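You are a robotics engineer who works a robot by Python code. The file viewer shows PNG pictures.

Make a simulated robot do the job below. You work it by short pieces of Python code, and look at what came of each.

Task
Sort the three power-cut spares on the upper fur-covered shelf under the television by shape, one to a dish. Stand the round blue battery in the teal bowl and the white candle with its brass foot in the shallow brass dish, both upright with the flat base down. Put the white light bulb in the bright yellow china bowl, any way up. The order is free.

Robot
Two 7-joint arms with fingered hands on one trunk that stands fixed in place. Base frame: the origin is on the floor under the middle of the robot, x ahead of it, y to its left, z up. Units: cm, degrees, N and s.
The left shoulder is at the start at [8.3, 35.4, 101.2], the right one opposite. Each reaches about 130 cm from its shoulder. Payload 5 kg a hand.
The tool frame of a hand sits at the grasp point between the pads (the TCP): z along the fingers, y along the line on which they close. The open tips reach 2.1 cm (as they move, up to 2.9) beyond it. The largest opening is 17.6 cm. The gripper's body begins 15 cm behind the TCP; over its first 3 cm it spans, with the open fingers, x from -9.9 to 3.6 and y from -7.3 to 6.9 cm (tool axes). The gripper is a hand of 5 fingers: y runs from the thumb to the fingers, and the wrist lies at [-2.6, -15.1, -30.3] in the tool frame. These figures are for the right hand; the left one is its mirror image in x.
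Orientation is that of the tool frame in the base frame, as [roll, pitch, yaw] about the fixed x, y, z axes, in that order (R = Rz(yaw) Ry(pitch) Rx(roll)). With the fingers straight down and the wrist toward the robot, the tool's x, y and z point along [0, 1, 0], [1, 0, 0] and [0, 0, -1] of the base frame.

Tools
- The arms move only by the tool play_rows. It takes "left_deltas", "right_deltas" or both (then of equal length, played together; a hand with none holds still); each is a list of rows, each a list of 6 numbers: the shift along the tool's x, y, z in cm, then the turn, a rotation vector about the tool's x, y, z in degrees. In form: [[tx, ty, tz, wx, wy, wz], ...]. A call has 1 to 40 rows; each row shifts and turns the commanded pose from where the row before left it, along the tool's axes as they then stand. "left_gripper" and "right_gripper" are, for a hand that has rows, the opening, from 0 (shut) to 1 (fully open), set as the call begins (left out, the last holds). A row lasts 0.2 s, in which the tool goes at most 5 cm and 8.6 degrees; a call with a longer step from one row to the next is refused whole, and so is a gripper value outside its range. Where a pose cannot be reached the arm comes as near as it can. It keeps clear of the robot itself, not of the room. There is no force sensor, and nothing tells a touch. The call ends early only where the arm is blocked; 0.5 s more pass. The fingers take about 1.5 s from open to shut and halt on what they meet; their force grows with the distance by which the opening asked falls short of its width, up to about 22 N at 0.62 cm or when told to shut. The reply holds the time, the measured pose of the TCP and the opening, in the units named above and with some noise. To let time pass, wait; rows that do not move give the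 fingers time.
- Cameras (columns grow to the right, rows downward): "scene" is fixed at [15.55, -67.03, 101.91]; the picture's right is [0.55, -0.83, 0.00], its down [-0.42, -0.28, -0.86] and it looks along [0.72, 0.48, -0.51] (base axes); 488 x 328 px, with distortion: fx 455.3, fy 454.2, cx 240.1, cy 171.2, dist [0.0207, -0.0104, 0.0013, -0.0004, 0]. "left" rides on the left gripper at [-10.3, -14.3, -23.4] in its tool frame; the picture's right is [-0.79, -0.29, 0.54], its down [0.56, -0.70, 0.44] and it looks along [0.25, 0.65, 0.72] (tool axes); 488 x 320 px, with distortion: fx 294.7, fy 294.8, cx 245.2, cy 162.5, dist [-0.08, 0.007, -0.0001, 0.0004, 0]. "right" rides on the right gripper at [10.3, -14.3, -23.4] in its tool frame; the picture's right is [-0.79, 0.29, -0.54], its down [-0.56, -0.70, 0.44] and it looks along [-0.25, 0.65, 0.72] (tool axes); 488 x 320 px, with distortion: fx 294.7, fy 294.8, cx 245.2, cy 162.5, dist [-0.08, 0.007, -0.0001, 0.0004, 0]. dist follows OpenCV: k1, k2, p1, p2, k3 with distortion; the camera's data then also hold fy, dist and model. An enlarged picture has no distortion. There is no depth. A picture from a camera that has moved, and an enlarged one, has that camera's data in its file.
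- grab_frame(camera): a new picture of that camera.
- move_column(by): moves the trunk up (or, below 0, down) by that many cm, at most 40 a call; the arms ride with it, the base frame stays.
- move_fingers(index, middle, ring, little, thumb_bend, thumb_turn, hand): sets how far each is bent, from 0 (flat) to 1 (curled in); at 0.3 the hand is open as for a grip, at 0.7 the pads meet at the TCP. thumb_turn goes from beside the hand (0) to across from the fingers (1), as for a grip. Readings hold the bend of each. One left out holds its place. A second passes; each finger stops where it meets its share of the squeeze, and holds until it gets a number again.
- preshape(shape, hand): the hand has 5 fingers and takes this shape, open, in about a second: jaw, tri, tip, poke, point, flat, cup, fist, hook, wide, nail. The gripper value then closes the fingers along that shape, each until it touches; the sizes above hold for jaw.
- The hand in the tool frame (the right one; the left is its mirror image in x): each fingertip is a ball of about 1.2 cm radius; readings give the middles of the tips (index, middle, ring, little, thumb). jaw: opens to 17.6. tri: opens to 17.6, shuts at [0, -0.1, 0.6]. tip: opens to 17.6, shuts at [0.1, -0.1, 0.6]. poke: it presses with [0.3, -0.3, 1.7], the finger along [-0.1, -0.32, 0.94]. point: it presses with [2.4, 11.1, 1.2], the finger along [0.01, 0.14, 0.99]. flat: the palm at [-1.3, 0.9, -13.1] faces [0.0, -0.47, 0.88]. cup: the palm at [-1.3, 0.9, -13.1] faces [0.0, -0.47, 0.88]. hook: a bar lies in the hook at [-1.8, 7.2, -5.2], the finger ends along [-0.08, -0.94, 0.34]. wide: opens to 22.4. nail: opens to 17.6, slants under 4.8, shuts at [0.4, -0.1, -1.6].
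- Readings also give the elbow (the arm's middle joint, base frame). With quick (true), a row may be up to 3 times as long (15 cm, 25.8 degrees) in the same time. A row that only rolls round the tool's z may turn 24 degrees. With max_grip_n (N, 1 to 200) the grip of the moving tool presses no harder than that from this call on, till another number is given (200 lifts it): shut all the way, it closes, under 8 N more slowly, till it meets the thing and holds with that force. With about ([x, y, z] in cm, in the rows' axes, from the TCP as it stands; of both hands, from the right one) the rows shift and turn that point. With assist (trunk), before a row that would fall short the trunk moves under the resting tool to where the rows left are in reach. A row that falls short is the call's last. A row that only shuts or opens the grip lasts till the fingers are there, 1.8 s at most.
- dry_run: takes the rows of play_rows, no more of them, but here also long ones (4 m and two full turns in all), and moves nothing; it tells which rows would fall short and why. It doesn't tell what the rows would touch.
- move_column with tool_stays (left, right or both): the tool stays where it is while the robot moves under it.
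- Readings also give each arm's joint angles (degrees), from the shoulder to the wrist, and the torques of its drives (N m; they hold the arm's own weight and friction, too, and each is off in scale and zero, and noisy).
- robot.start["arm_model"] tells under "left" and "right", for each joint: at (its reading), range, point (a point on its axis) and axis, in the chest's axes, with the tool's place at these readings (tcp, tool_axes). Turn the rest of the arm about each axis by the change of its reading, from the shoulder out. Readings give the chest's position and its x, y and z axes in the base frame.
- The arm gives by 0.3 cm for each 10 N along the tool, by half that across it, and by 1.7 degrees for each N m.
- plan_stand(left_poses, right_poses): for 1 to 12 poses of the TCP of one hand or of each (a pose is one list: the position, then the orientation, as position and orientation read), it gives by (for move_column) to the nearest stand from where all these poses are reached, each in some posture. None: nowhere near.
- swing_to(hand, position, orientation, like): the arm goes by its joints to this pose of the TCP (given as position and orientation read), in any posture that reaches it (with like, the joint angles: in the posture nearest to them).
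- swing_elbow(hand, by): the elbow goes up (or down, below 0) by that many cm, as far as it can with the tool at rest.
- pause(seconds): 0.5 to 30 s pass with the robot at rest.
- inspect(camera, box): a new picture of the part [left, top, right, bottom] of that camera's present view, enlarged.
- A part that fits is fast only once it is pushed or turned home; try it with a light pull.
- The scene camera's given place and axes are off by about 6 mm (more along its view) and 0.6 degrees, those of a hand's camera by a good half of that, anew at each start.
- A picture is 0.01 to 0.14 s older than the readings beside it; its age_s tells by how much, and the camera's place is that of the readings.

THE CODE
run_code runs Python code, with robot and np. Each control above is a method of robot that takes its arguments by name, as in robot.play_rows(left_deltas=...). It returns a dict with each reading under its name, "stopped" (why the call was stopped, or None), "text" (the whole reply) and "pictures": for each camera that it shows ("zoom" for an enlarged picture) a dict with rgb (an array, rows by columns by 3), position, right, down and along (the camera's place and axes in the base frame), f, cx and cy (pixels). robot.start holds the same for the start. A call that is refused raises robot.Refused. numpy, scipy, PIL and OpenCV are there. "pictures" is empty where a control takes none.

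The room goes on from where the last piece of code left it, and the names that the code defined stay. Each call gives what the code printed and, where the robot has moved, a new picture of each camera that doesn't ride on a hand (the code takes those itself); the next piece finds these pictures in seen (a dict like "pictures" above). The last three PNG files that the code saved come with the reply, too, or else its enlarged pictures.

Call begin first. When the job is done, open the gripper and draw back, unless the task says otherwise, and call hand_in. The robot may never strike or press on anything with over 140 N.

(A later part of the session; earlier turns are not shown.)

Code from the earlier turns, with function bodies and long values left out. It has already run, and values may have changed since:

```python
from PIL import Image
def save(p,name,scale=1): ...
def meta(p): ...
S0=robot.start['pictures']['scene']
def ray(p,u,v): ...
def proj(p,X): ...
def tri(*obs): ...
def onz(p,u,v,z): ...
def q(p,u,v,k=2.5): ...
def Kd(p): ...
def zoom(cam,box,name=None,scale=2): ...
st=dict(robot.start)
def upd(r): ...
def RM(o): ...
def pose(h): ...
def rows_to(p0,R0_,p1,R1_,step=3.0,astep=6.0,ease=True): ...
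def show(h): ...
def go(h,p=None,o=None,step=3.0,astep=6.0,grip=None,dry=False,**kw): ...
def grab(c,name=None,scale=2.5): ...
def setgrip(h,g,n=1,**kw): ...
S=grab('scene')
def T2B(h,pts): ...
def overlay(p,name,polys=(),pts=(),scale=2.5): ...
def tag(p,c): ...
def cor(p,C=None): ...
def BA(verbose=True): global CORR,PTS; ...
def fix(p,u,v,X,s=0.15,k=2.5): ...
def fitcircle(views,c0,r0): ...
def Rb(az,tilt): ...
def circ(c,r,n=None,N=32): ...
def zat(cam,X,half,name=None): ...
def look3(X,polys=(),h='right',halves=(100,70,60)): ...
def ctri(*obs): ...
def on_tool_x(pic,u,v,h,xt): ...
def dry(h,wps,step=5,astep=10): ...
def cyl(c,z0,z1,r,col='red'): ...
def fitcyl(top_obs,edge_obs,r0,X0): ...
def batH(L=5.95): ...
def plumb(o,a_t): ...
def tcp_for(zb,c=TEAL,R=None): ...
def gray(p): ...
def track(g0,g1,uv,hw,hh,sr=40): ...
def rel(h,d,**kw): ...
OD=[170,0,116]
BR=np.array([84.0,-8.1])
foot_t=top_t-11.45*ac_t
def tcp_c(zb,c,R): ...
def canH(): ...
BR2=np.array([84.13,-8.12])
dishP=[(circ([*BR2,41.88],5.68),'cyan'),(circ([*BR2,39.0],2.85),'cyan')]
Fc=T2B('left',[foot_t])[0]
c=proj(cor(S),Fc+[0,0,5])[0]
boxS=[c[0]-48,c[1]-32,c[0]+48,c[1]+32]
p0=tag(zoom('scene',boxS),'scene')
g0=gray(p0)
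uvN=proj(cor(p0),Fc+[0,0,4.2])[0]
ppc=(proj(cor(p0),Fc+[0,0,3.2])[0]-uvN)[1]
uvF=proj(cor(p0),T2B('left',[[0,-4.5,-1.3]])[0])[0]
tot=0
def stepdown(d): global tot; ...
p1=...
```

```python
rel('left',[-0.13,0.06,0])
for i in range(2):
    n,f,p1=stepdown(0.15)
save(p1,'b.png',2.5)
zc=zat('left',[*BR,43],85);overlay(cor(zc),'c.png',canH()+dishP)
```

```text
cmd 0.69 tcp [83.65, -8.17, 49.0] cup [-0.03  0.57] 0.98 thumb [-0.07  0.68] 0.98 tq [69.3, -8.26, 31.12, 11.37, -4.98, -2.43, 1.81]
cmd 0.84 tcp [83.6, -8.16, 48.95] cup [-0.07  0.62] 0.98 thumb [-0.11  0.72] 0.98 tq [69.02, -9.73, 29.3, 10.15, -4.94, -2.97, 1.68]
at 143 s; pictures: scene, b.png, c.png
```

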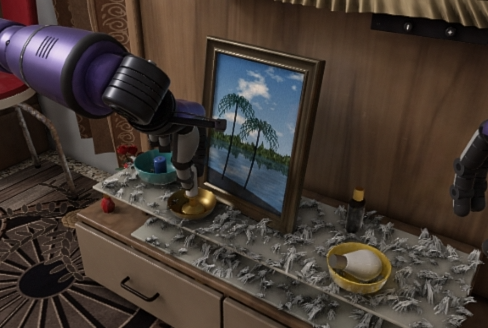

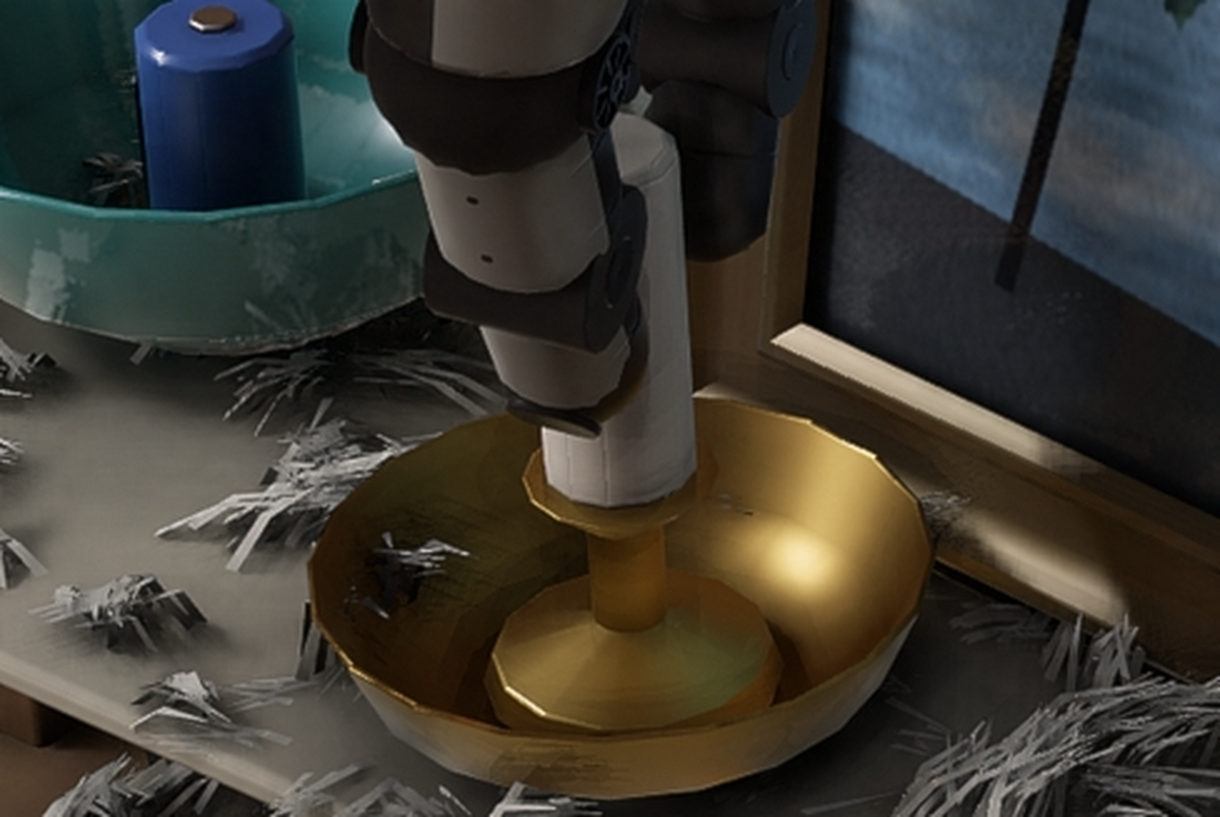

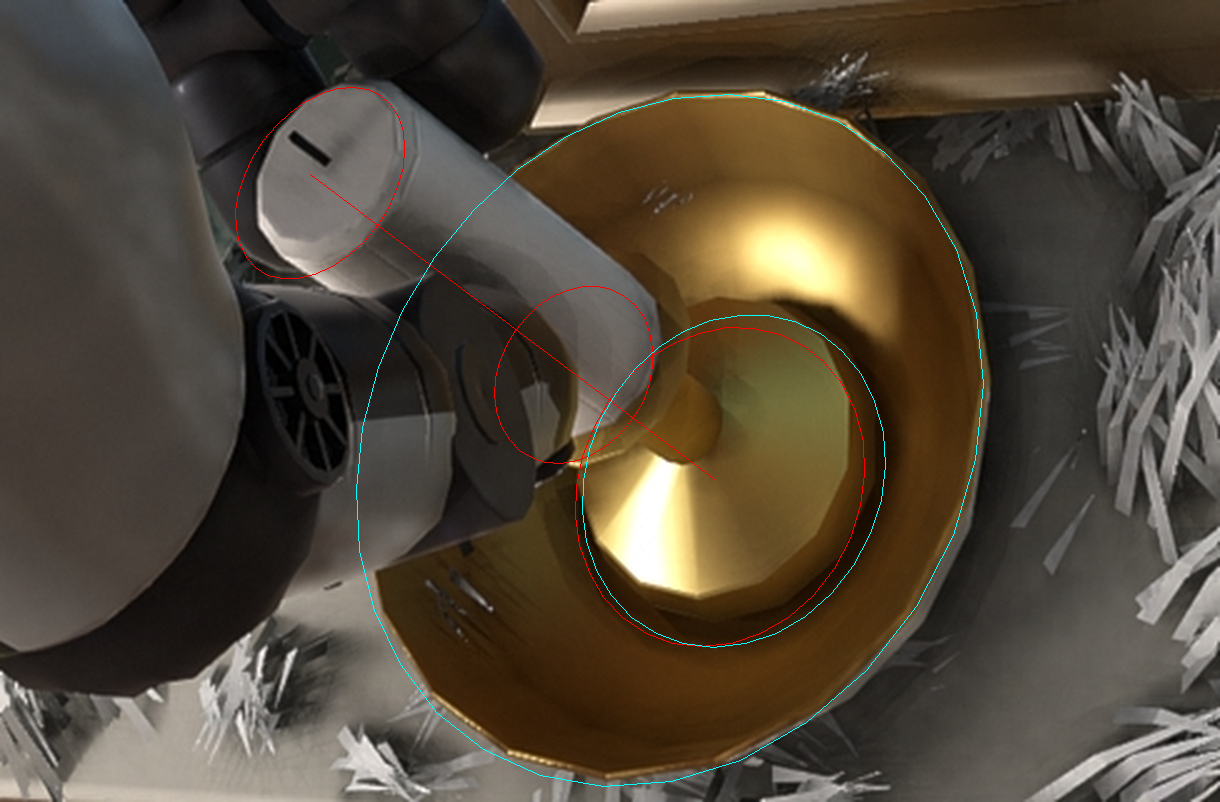

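```python
n,f,p1=stepdown(-0.2)
setgrip('left',0.26,n=2)
upd(robot.pause(seconds=0.6));show('left')
V=look3([*BR,45],cyl(BR2,43.6,50.3,1.43)+dishP,h='left',halves=(55,50,95))
```

```text
cmd 0.64 tcp [83.57, -8.18, 49.06] cup [-0.11  0.6 ] 0.99 thumb [-0.21  0.65] 0.98 tq [73.5, -7.51, 29.46, 8.49, -5.69, -2.51, 1.81]
left g 0.26 w 4.44 bend [0.59, 0.6, 0.95, 0.96, 0.6, 1.0] tips [[-1.62, 3.6, 0.86], [1.51, 3.49, 0.68], [4.46, -1.23, -9.76], [6.48, -1.52, -10.85], [-0.05, -3.72, 0.51]]
left t 145.8 [83.61, -8.21, 49.08] [169.9, -0.2, 116.3] w 4.44 elbow [59.95, 31.12, 79.66] q [99.1, -0.6, -92.9, 88.9, 33.2, -107.1, 110.7]
at 146 s; pictures: scene, a.png, b.png, c.png
```

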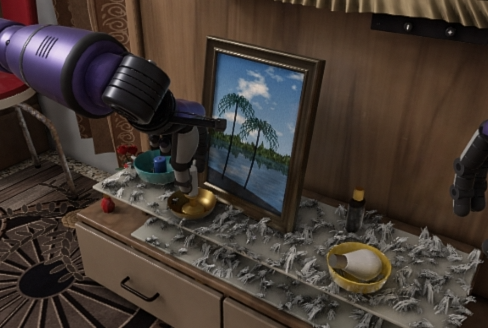

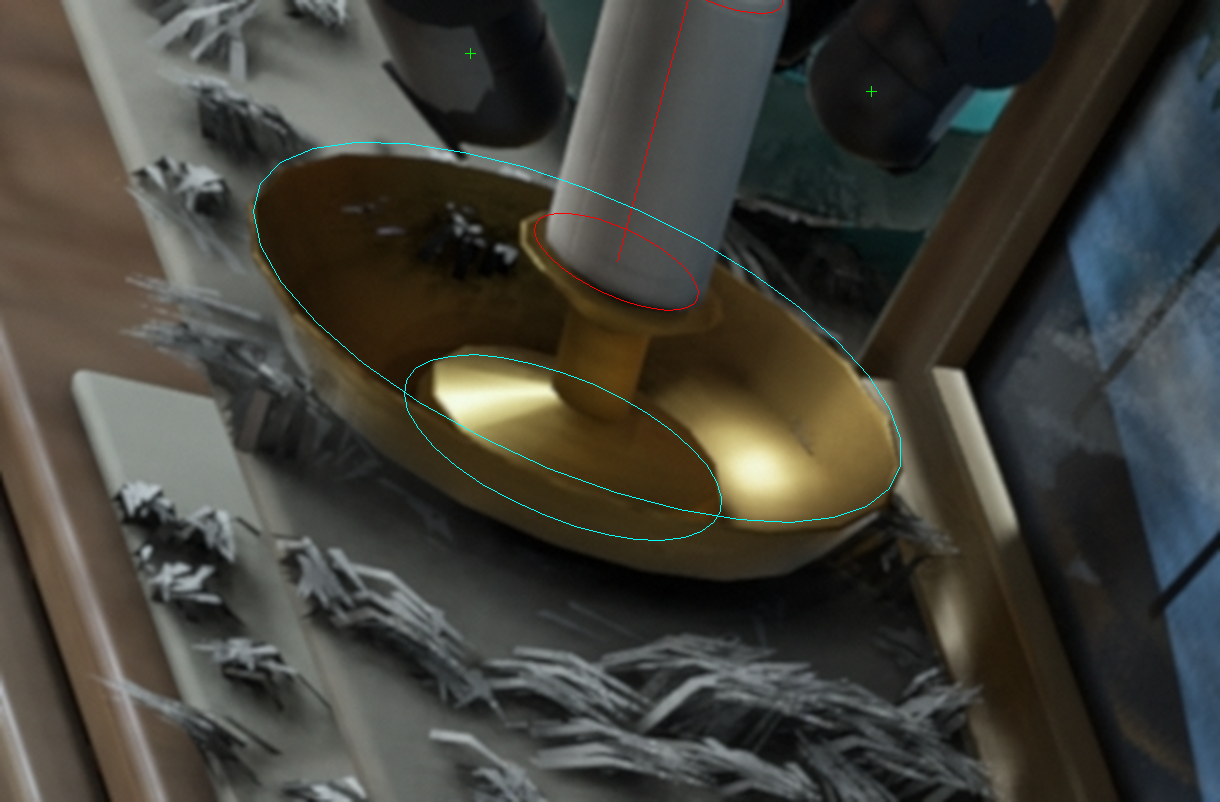

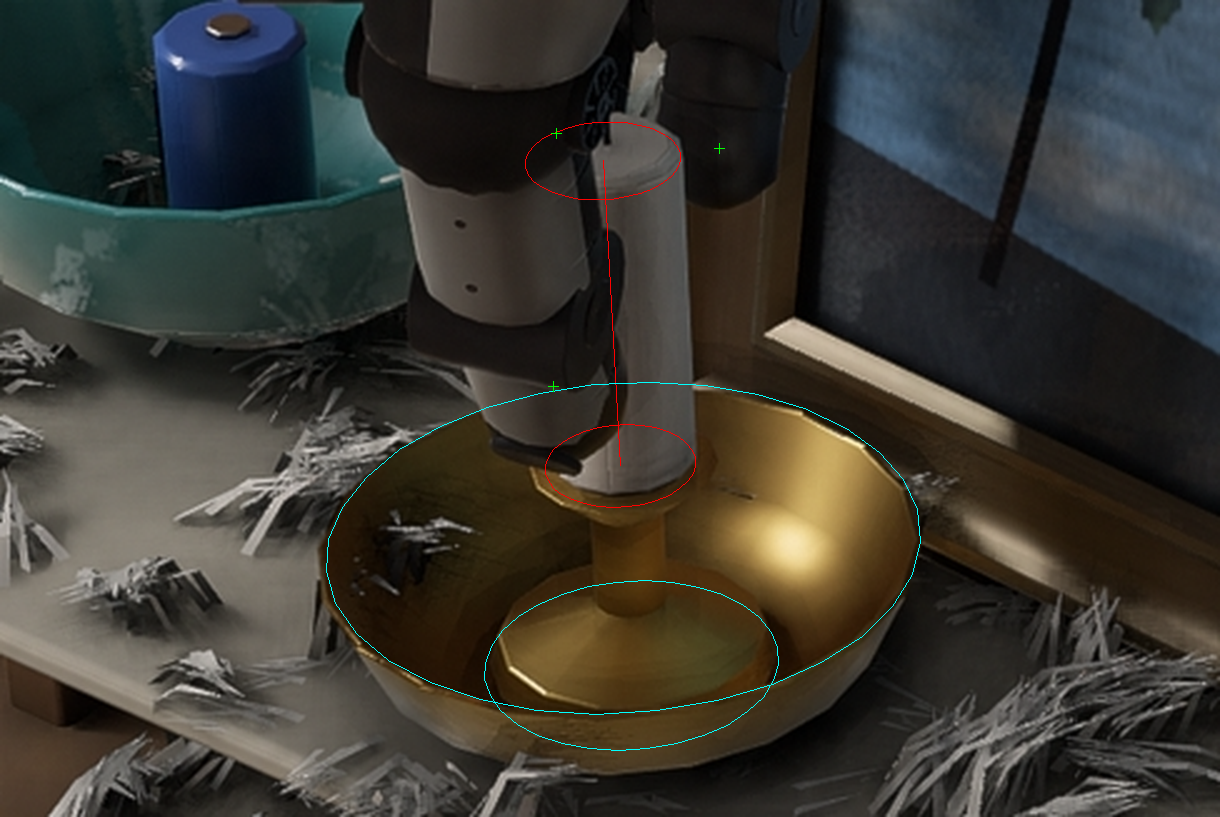

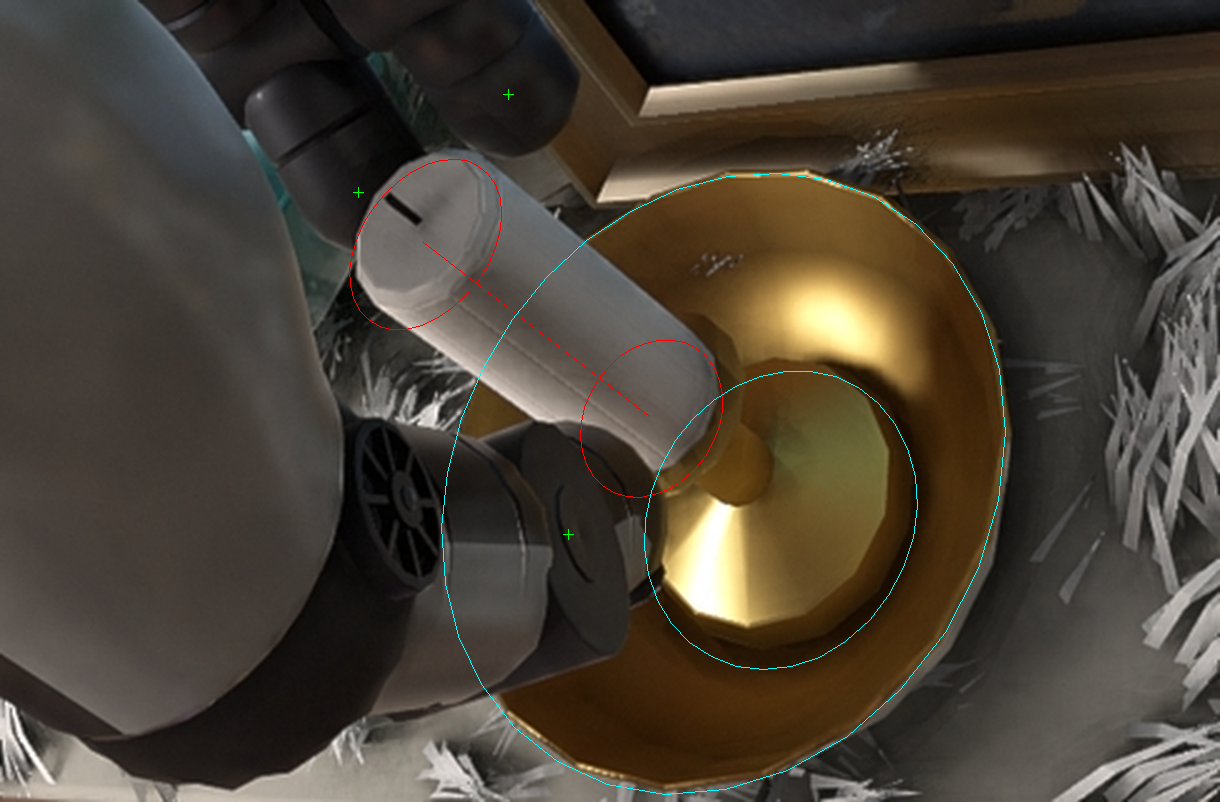

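```python
p,R=pose('left')
go('left',p+[0.1,0.05,4],None,step=0.7)
go('left',p+[0.1,0.05,10],None,step=1.5)
go('left',[72,-3,66],[168,0,85],step=2.5,astep=4)
go('right',[74,-66,66],[165,0,125],step=2.5,astep=4)
upd(robot.preshape(shape='jaw',hand='left'));upd(robot.preshape(shape='jaw',hand='right'))
setgrip('left',1.0,max_grip_n=200);setgrip('right',1.0,max_grip_n=200)
upd(robot.pause(seconds=3))
fs=tag(zoom('scene',[120,125,300,245],'a.png',2.5),'scene')
fl=tag(grab('left','c.png'),'left')
fy=tag(zoom('scene',[300,180,480,300],'b.png',2.5),'scene')
```

```text
left t 148.0 [83.85, -8.12, 53.01] [169.9, -0.1, 116.2] w 4.44 elbow [60.13, 31.7, 81.74] q [101.4, -0.3, -90.8, 90.1, 35.0, -108.9, 109.4]
left t 150.1 [83.58, -8.08, 58.95] [169.9, -0.1, 116.2] w 4.44 elbow [61.3, 31.37, 89.35] q [110.0, -0.4, -93.3, 91.6, 44.6, -108.1, 112.4]
left t 152.7 [72.11, -3.09, 66.08] [168.1, 0.4, 84.9] w 4.44 elbow [60.1, 46.56, 94.52] q [115.7, 17.2, -91.2, 124.3, 44.2, -97.5, 99.5]
right t 154.6 [74.17, -66.14, 65.86] [165.1, 0.0, 125.0] w 6.02 elbow [15.04, -80.95, 70.5] q [22.4, 63.8, 24.4, 105.7, 93.2, -72.1, -28.3]
left g 1.0 w 16.74 bend [0.3, 0.3, 0.3, 0.31, 0.33, 0.97] tips [[-1.0, 9.99, 0.56], [1.91, 10.0, 0.71], [4.73, 10.13, 0.03], [7.44, 9.66, -3.21], [0.02, -10.08, 0.43]]
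right g 1.0 w 16.85 bend [0.3, 0.3, 0.3, 0.31, 0.33, 0.97] tips [[1.1, 9.94, 0.55], [-1.97, 10.0, 0.67], [-4.85, 10.16, 0.18], [-7.45, 9.63, -3.17], [-0.02, -10.09, 0.3]]
at 163 s; pictures: scene, a.png, c.png, b.png
```

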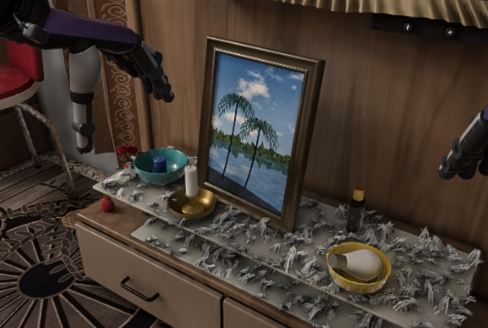

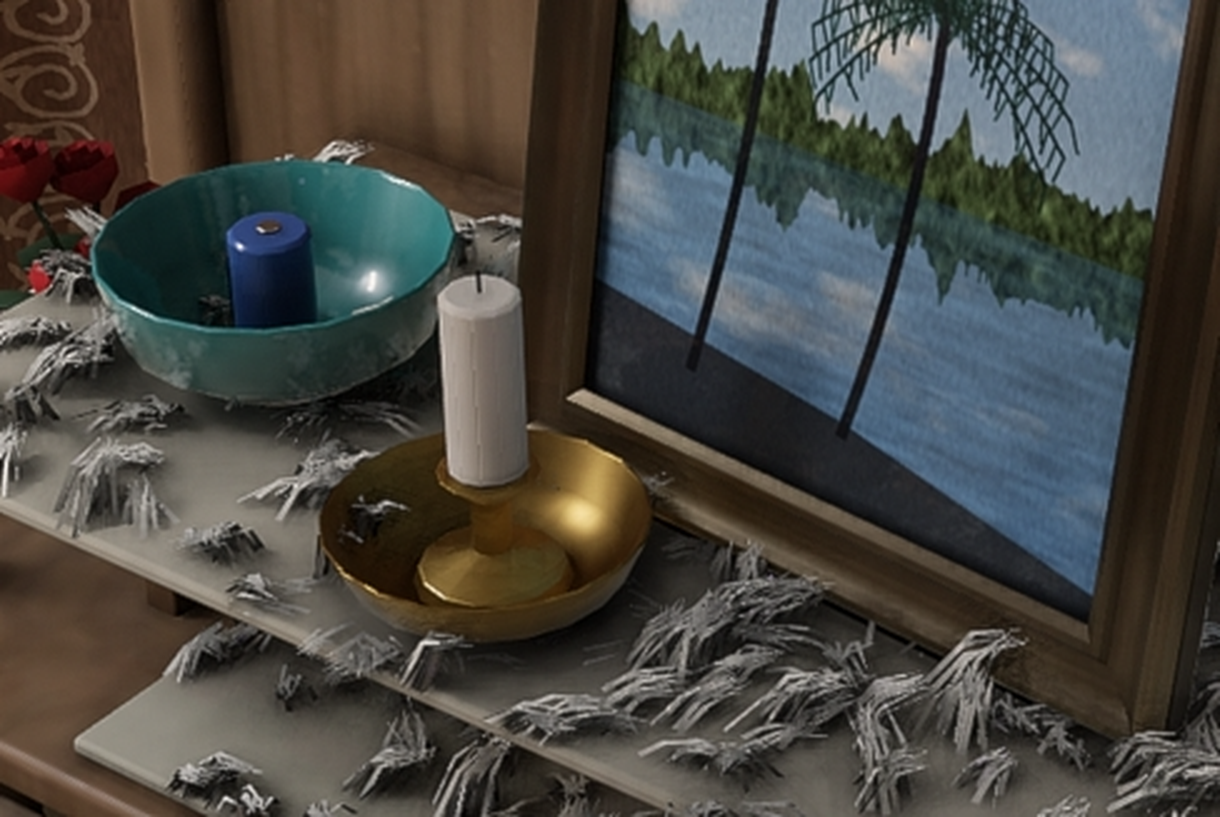

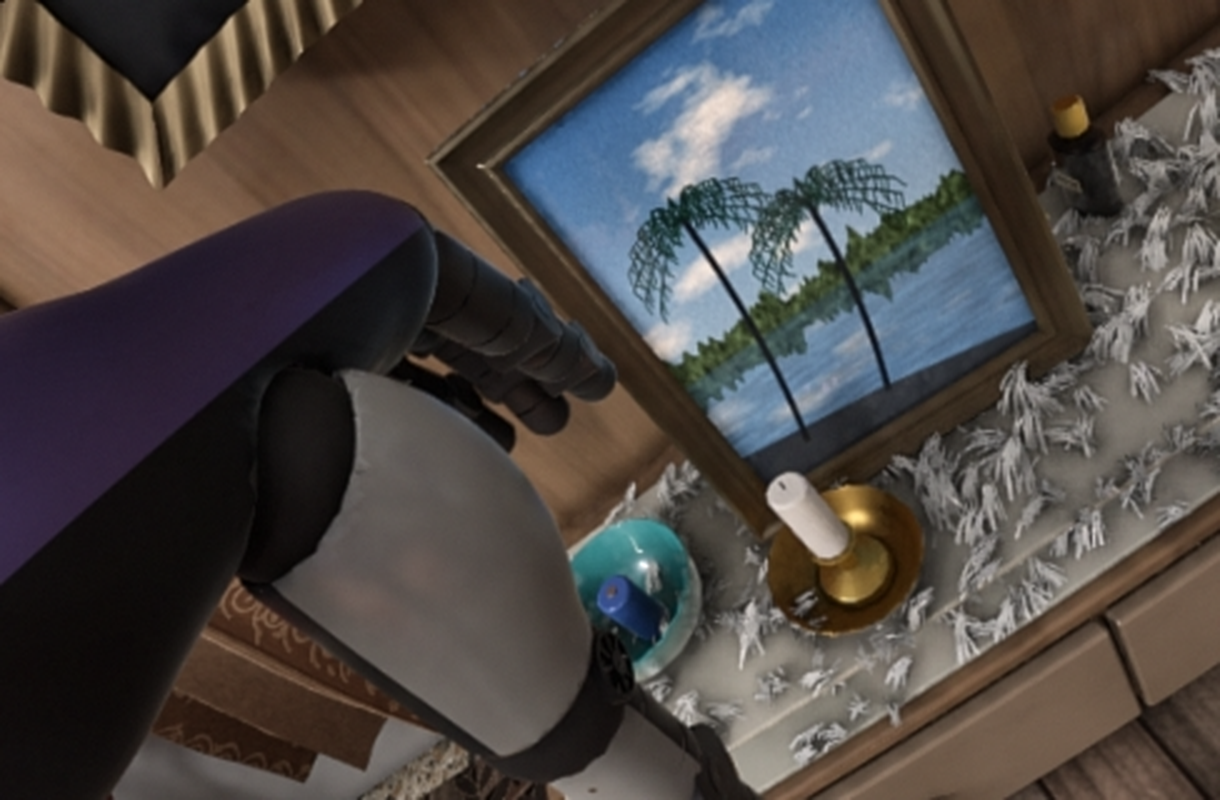

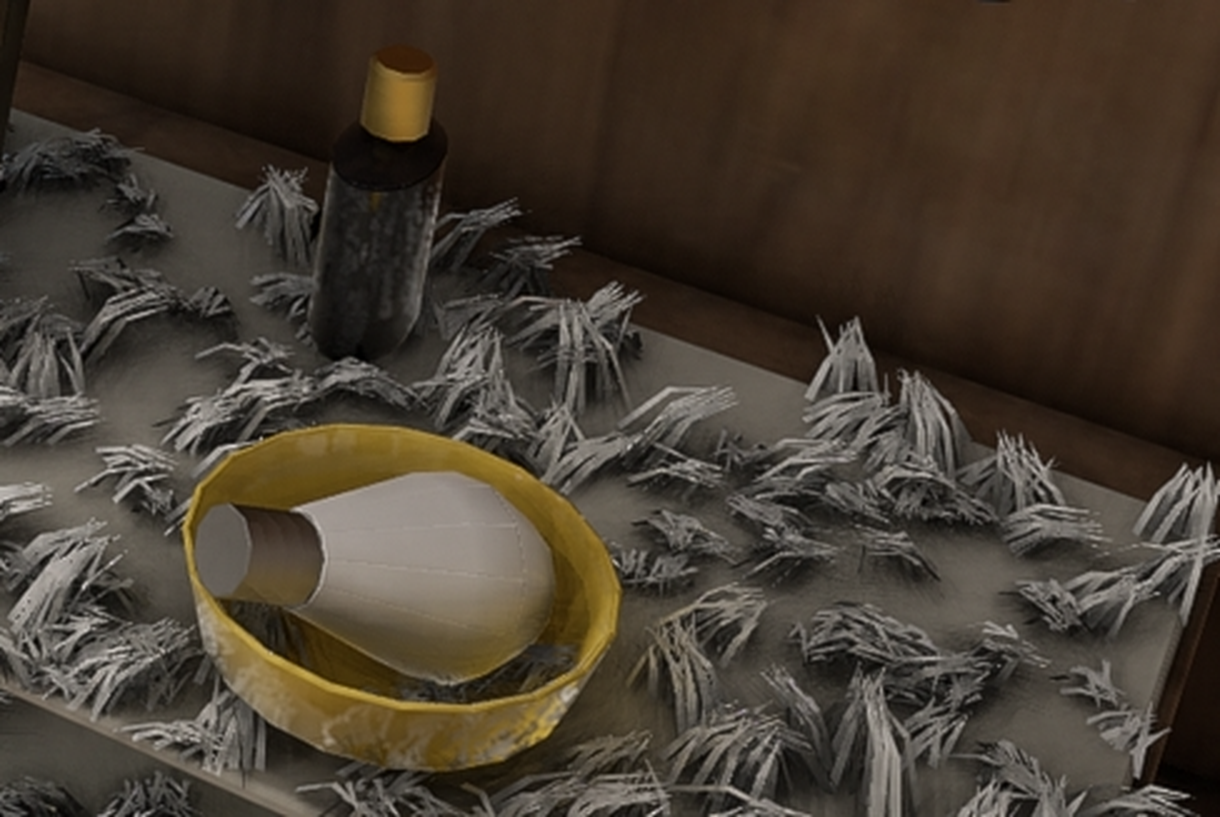

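```python
zl9=tag(zoom('left',[225,175,385,280]),'left');zr9=zat('right',[*BR,45],70)
w,e=ctri(q(fs,479,291),q(fl,785,489));n,e2=ctri(q(fs,268,227),q(fl,612,593));print('wick',w,e,'nub',n,e2)
P=cyl(w[:2],w[2]-6.8,w[2]-0.18,1.43)+[(circ([*w[:2],w[2]-11.45],2.72),'red')]+cyl(n[:2],n[2]-5.95,n[2]-0.3,1.6)
overlay(cor(fs),'a.png',P);overlay(cor(zl9),'b.png',P)
S9=tag(grab('scene'),'scene')
g0,g1=gray(S0),gray(S9)
for nm,uv,hw in (('frame',(245,115),25),('bottle',(358,215),8),('fruit',(108,204),8),('rose',(126,151),7),('shelf corner',(100,186),8),('drawer',(140,290),15)):
    print(nm,[np.round(x,2) for x in track(g0,g1,uv,hw,hw,8)])
im=np.concatenate([np.asarray(S0['rgb']),np.asarray(S9['rgb'])],1).astype(np.uint8);Image.fromarray(im).resize((1464,492)).save('c.png')
```

```text
wick [84.18 -8.18 50.71] [0.01, 0.01] nub [90.91  7.95 45.12] [0.02, 0.02]
frame [array([-0.04,  0.1 ], dtype=float32), np.float64(0.96)]
bottle [array([0.  , 0.03], dtype=float32), np.float64(0.94)]
fruit [array([-0.04,  0.01], dtype=float32), np.float64(0.99)]
rose [array([0.13, 0.05], dtype=float32), np.float64(0.98)]
shelf corner [array([-0.14,  0.15], dtype=float32), np.float64(0.98)]
drawer [array([0., 0.], dtype=float32), np.float64(1.0)]
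at 167 s; pictures: a.png, b.png, c.png
```

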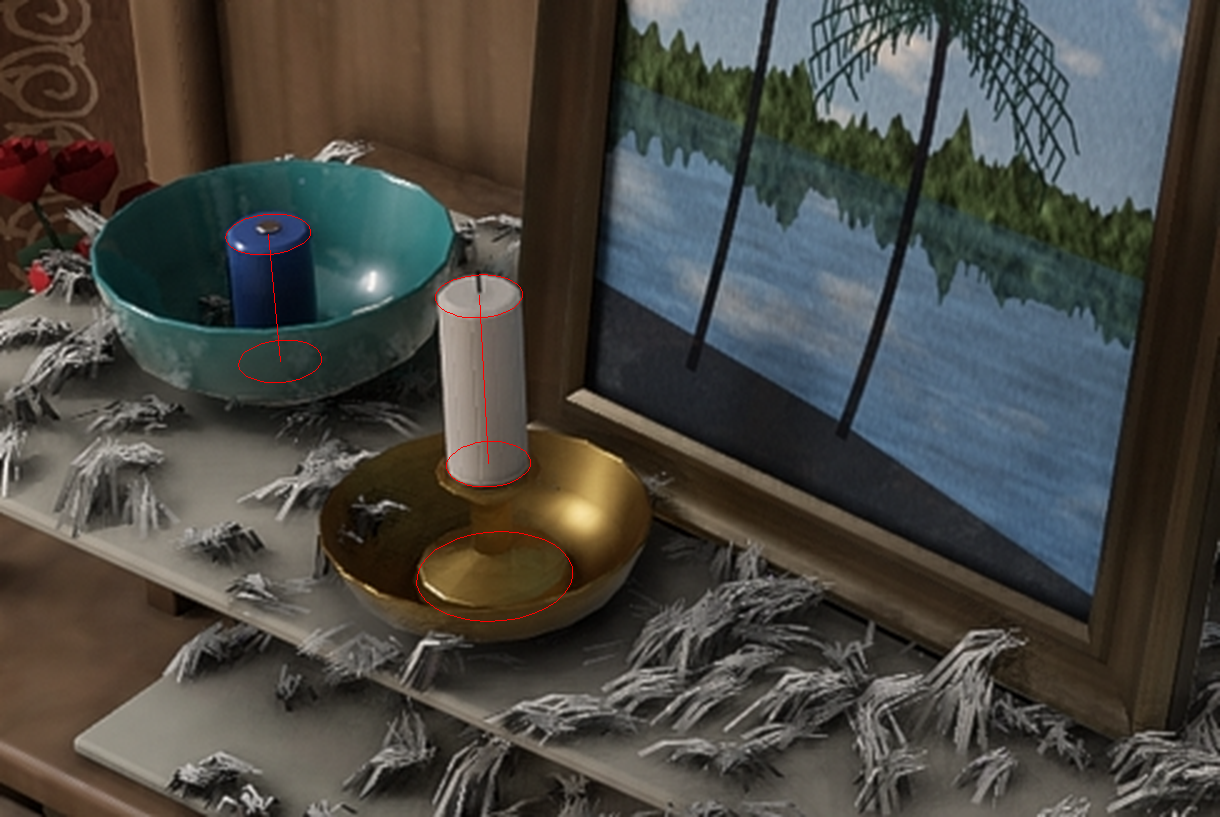

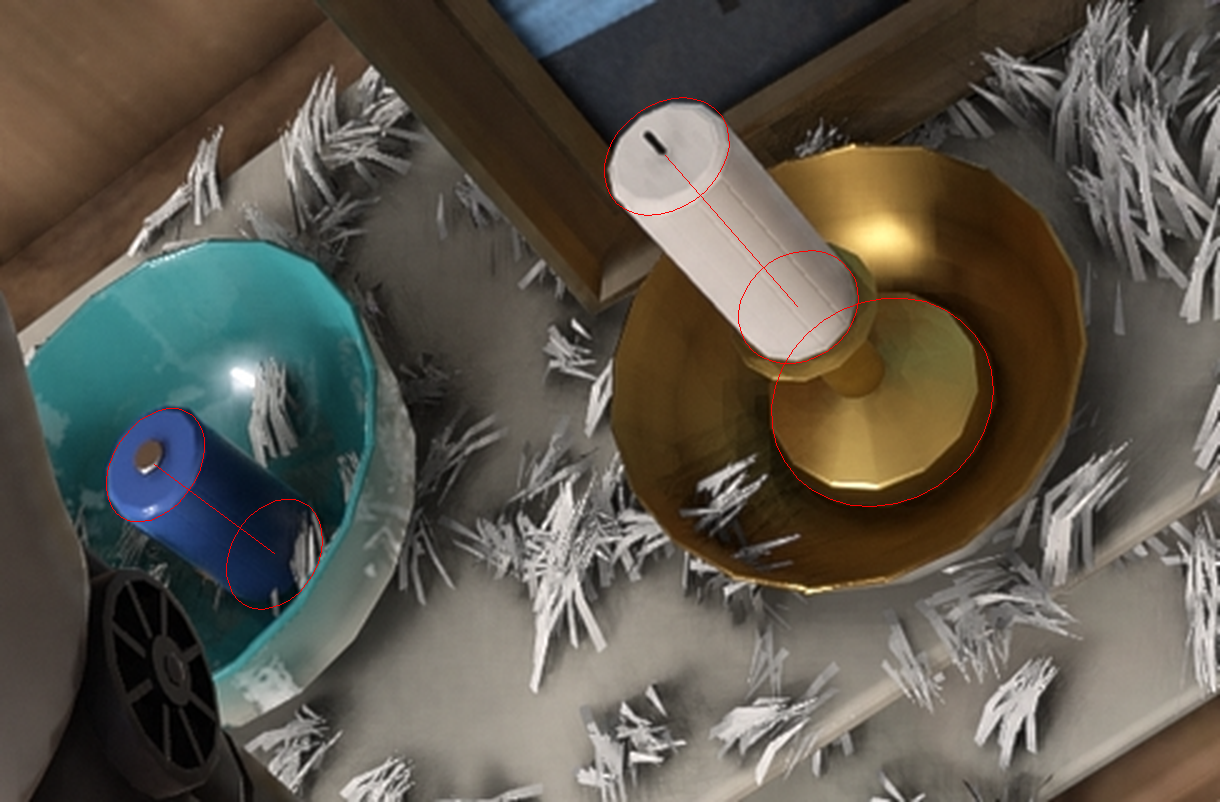

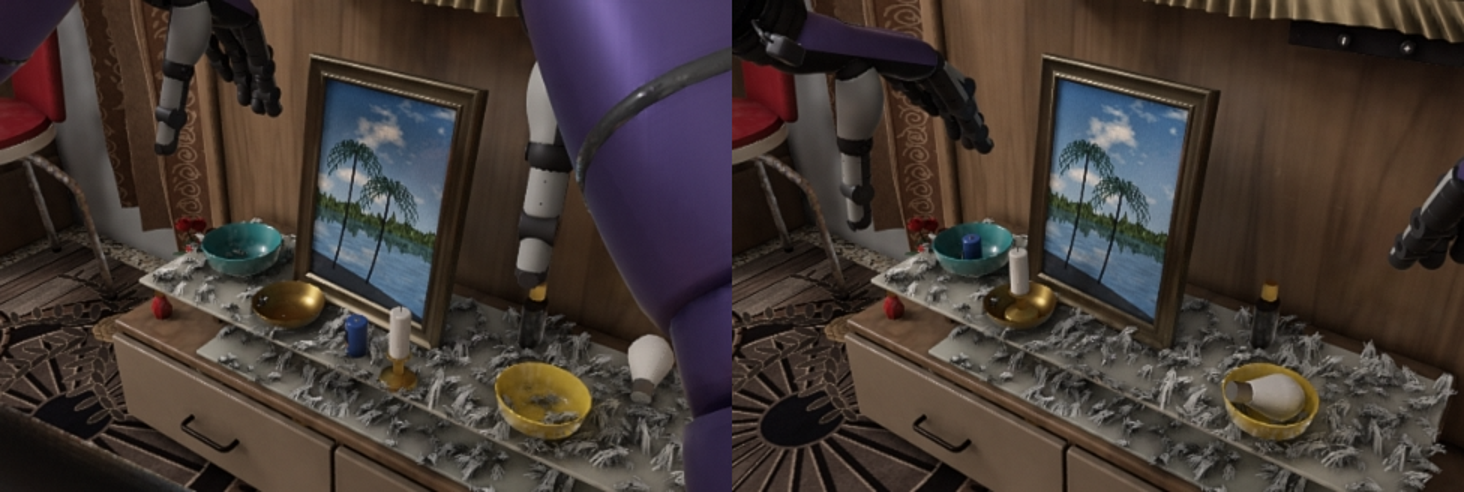

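Request:
hand_in()

```text
Handed in.
```

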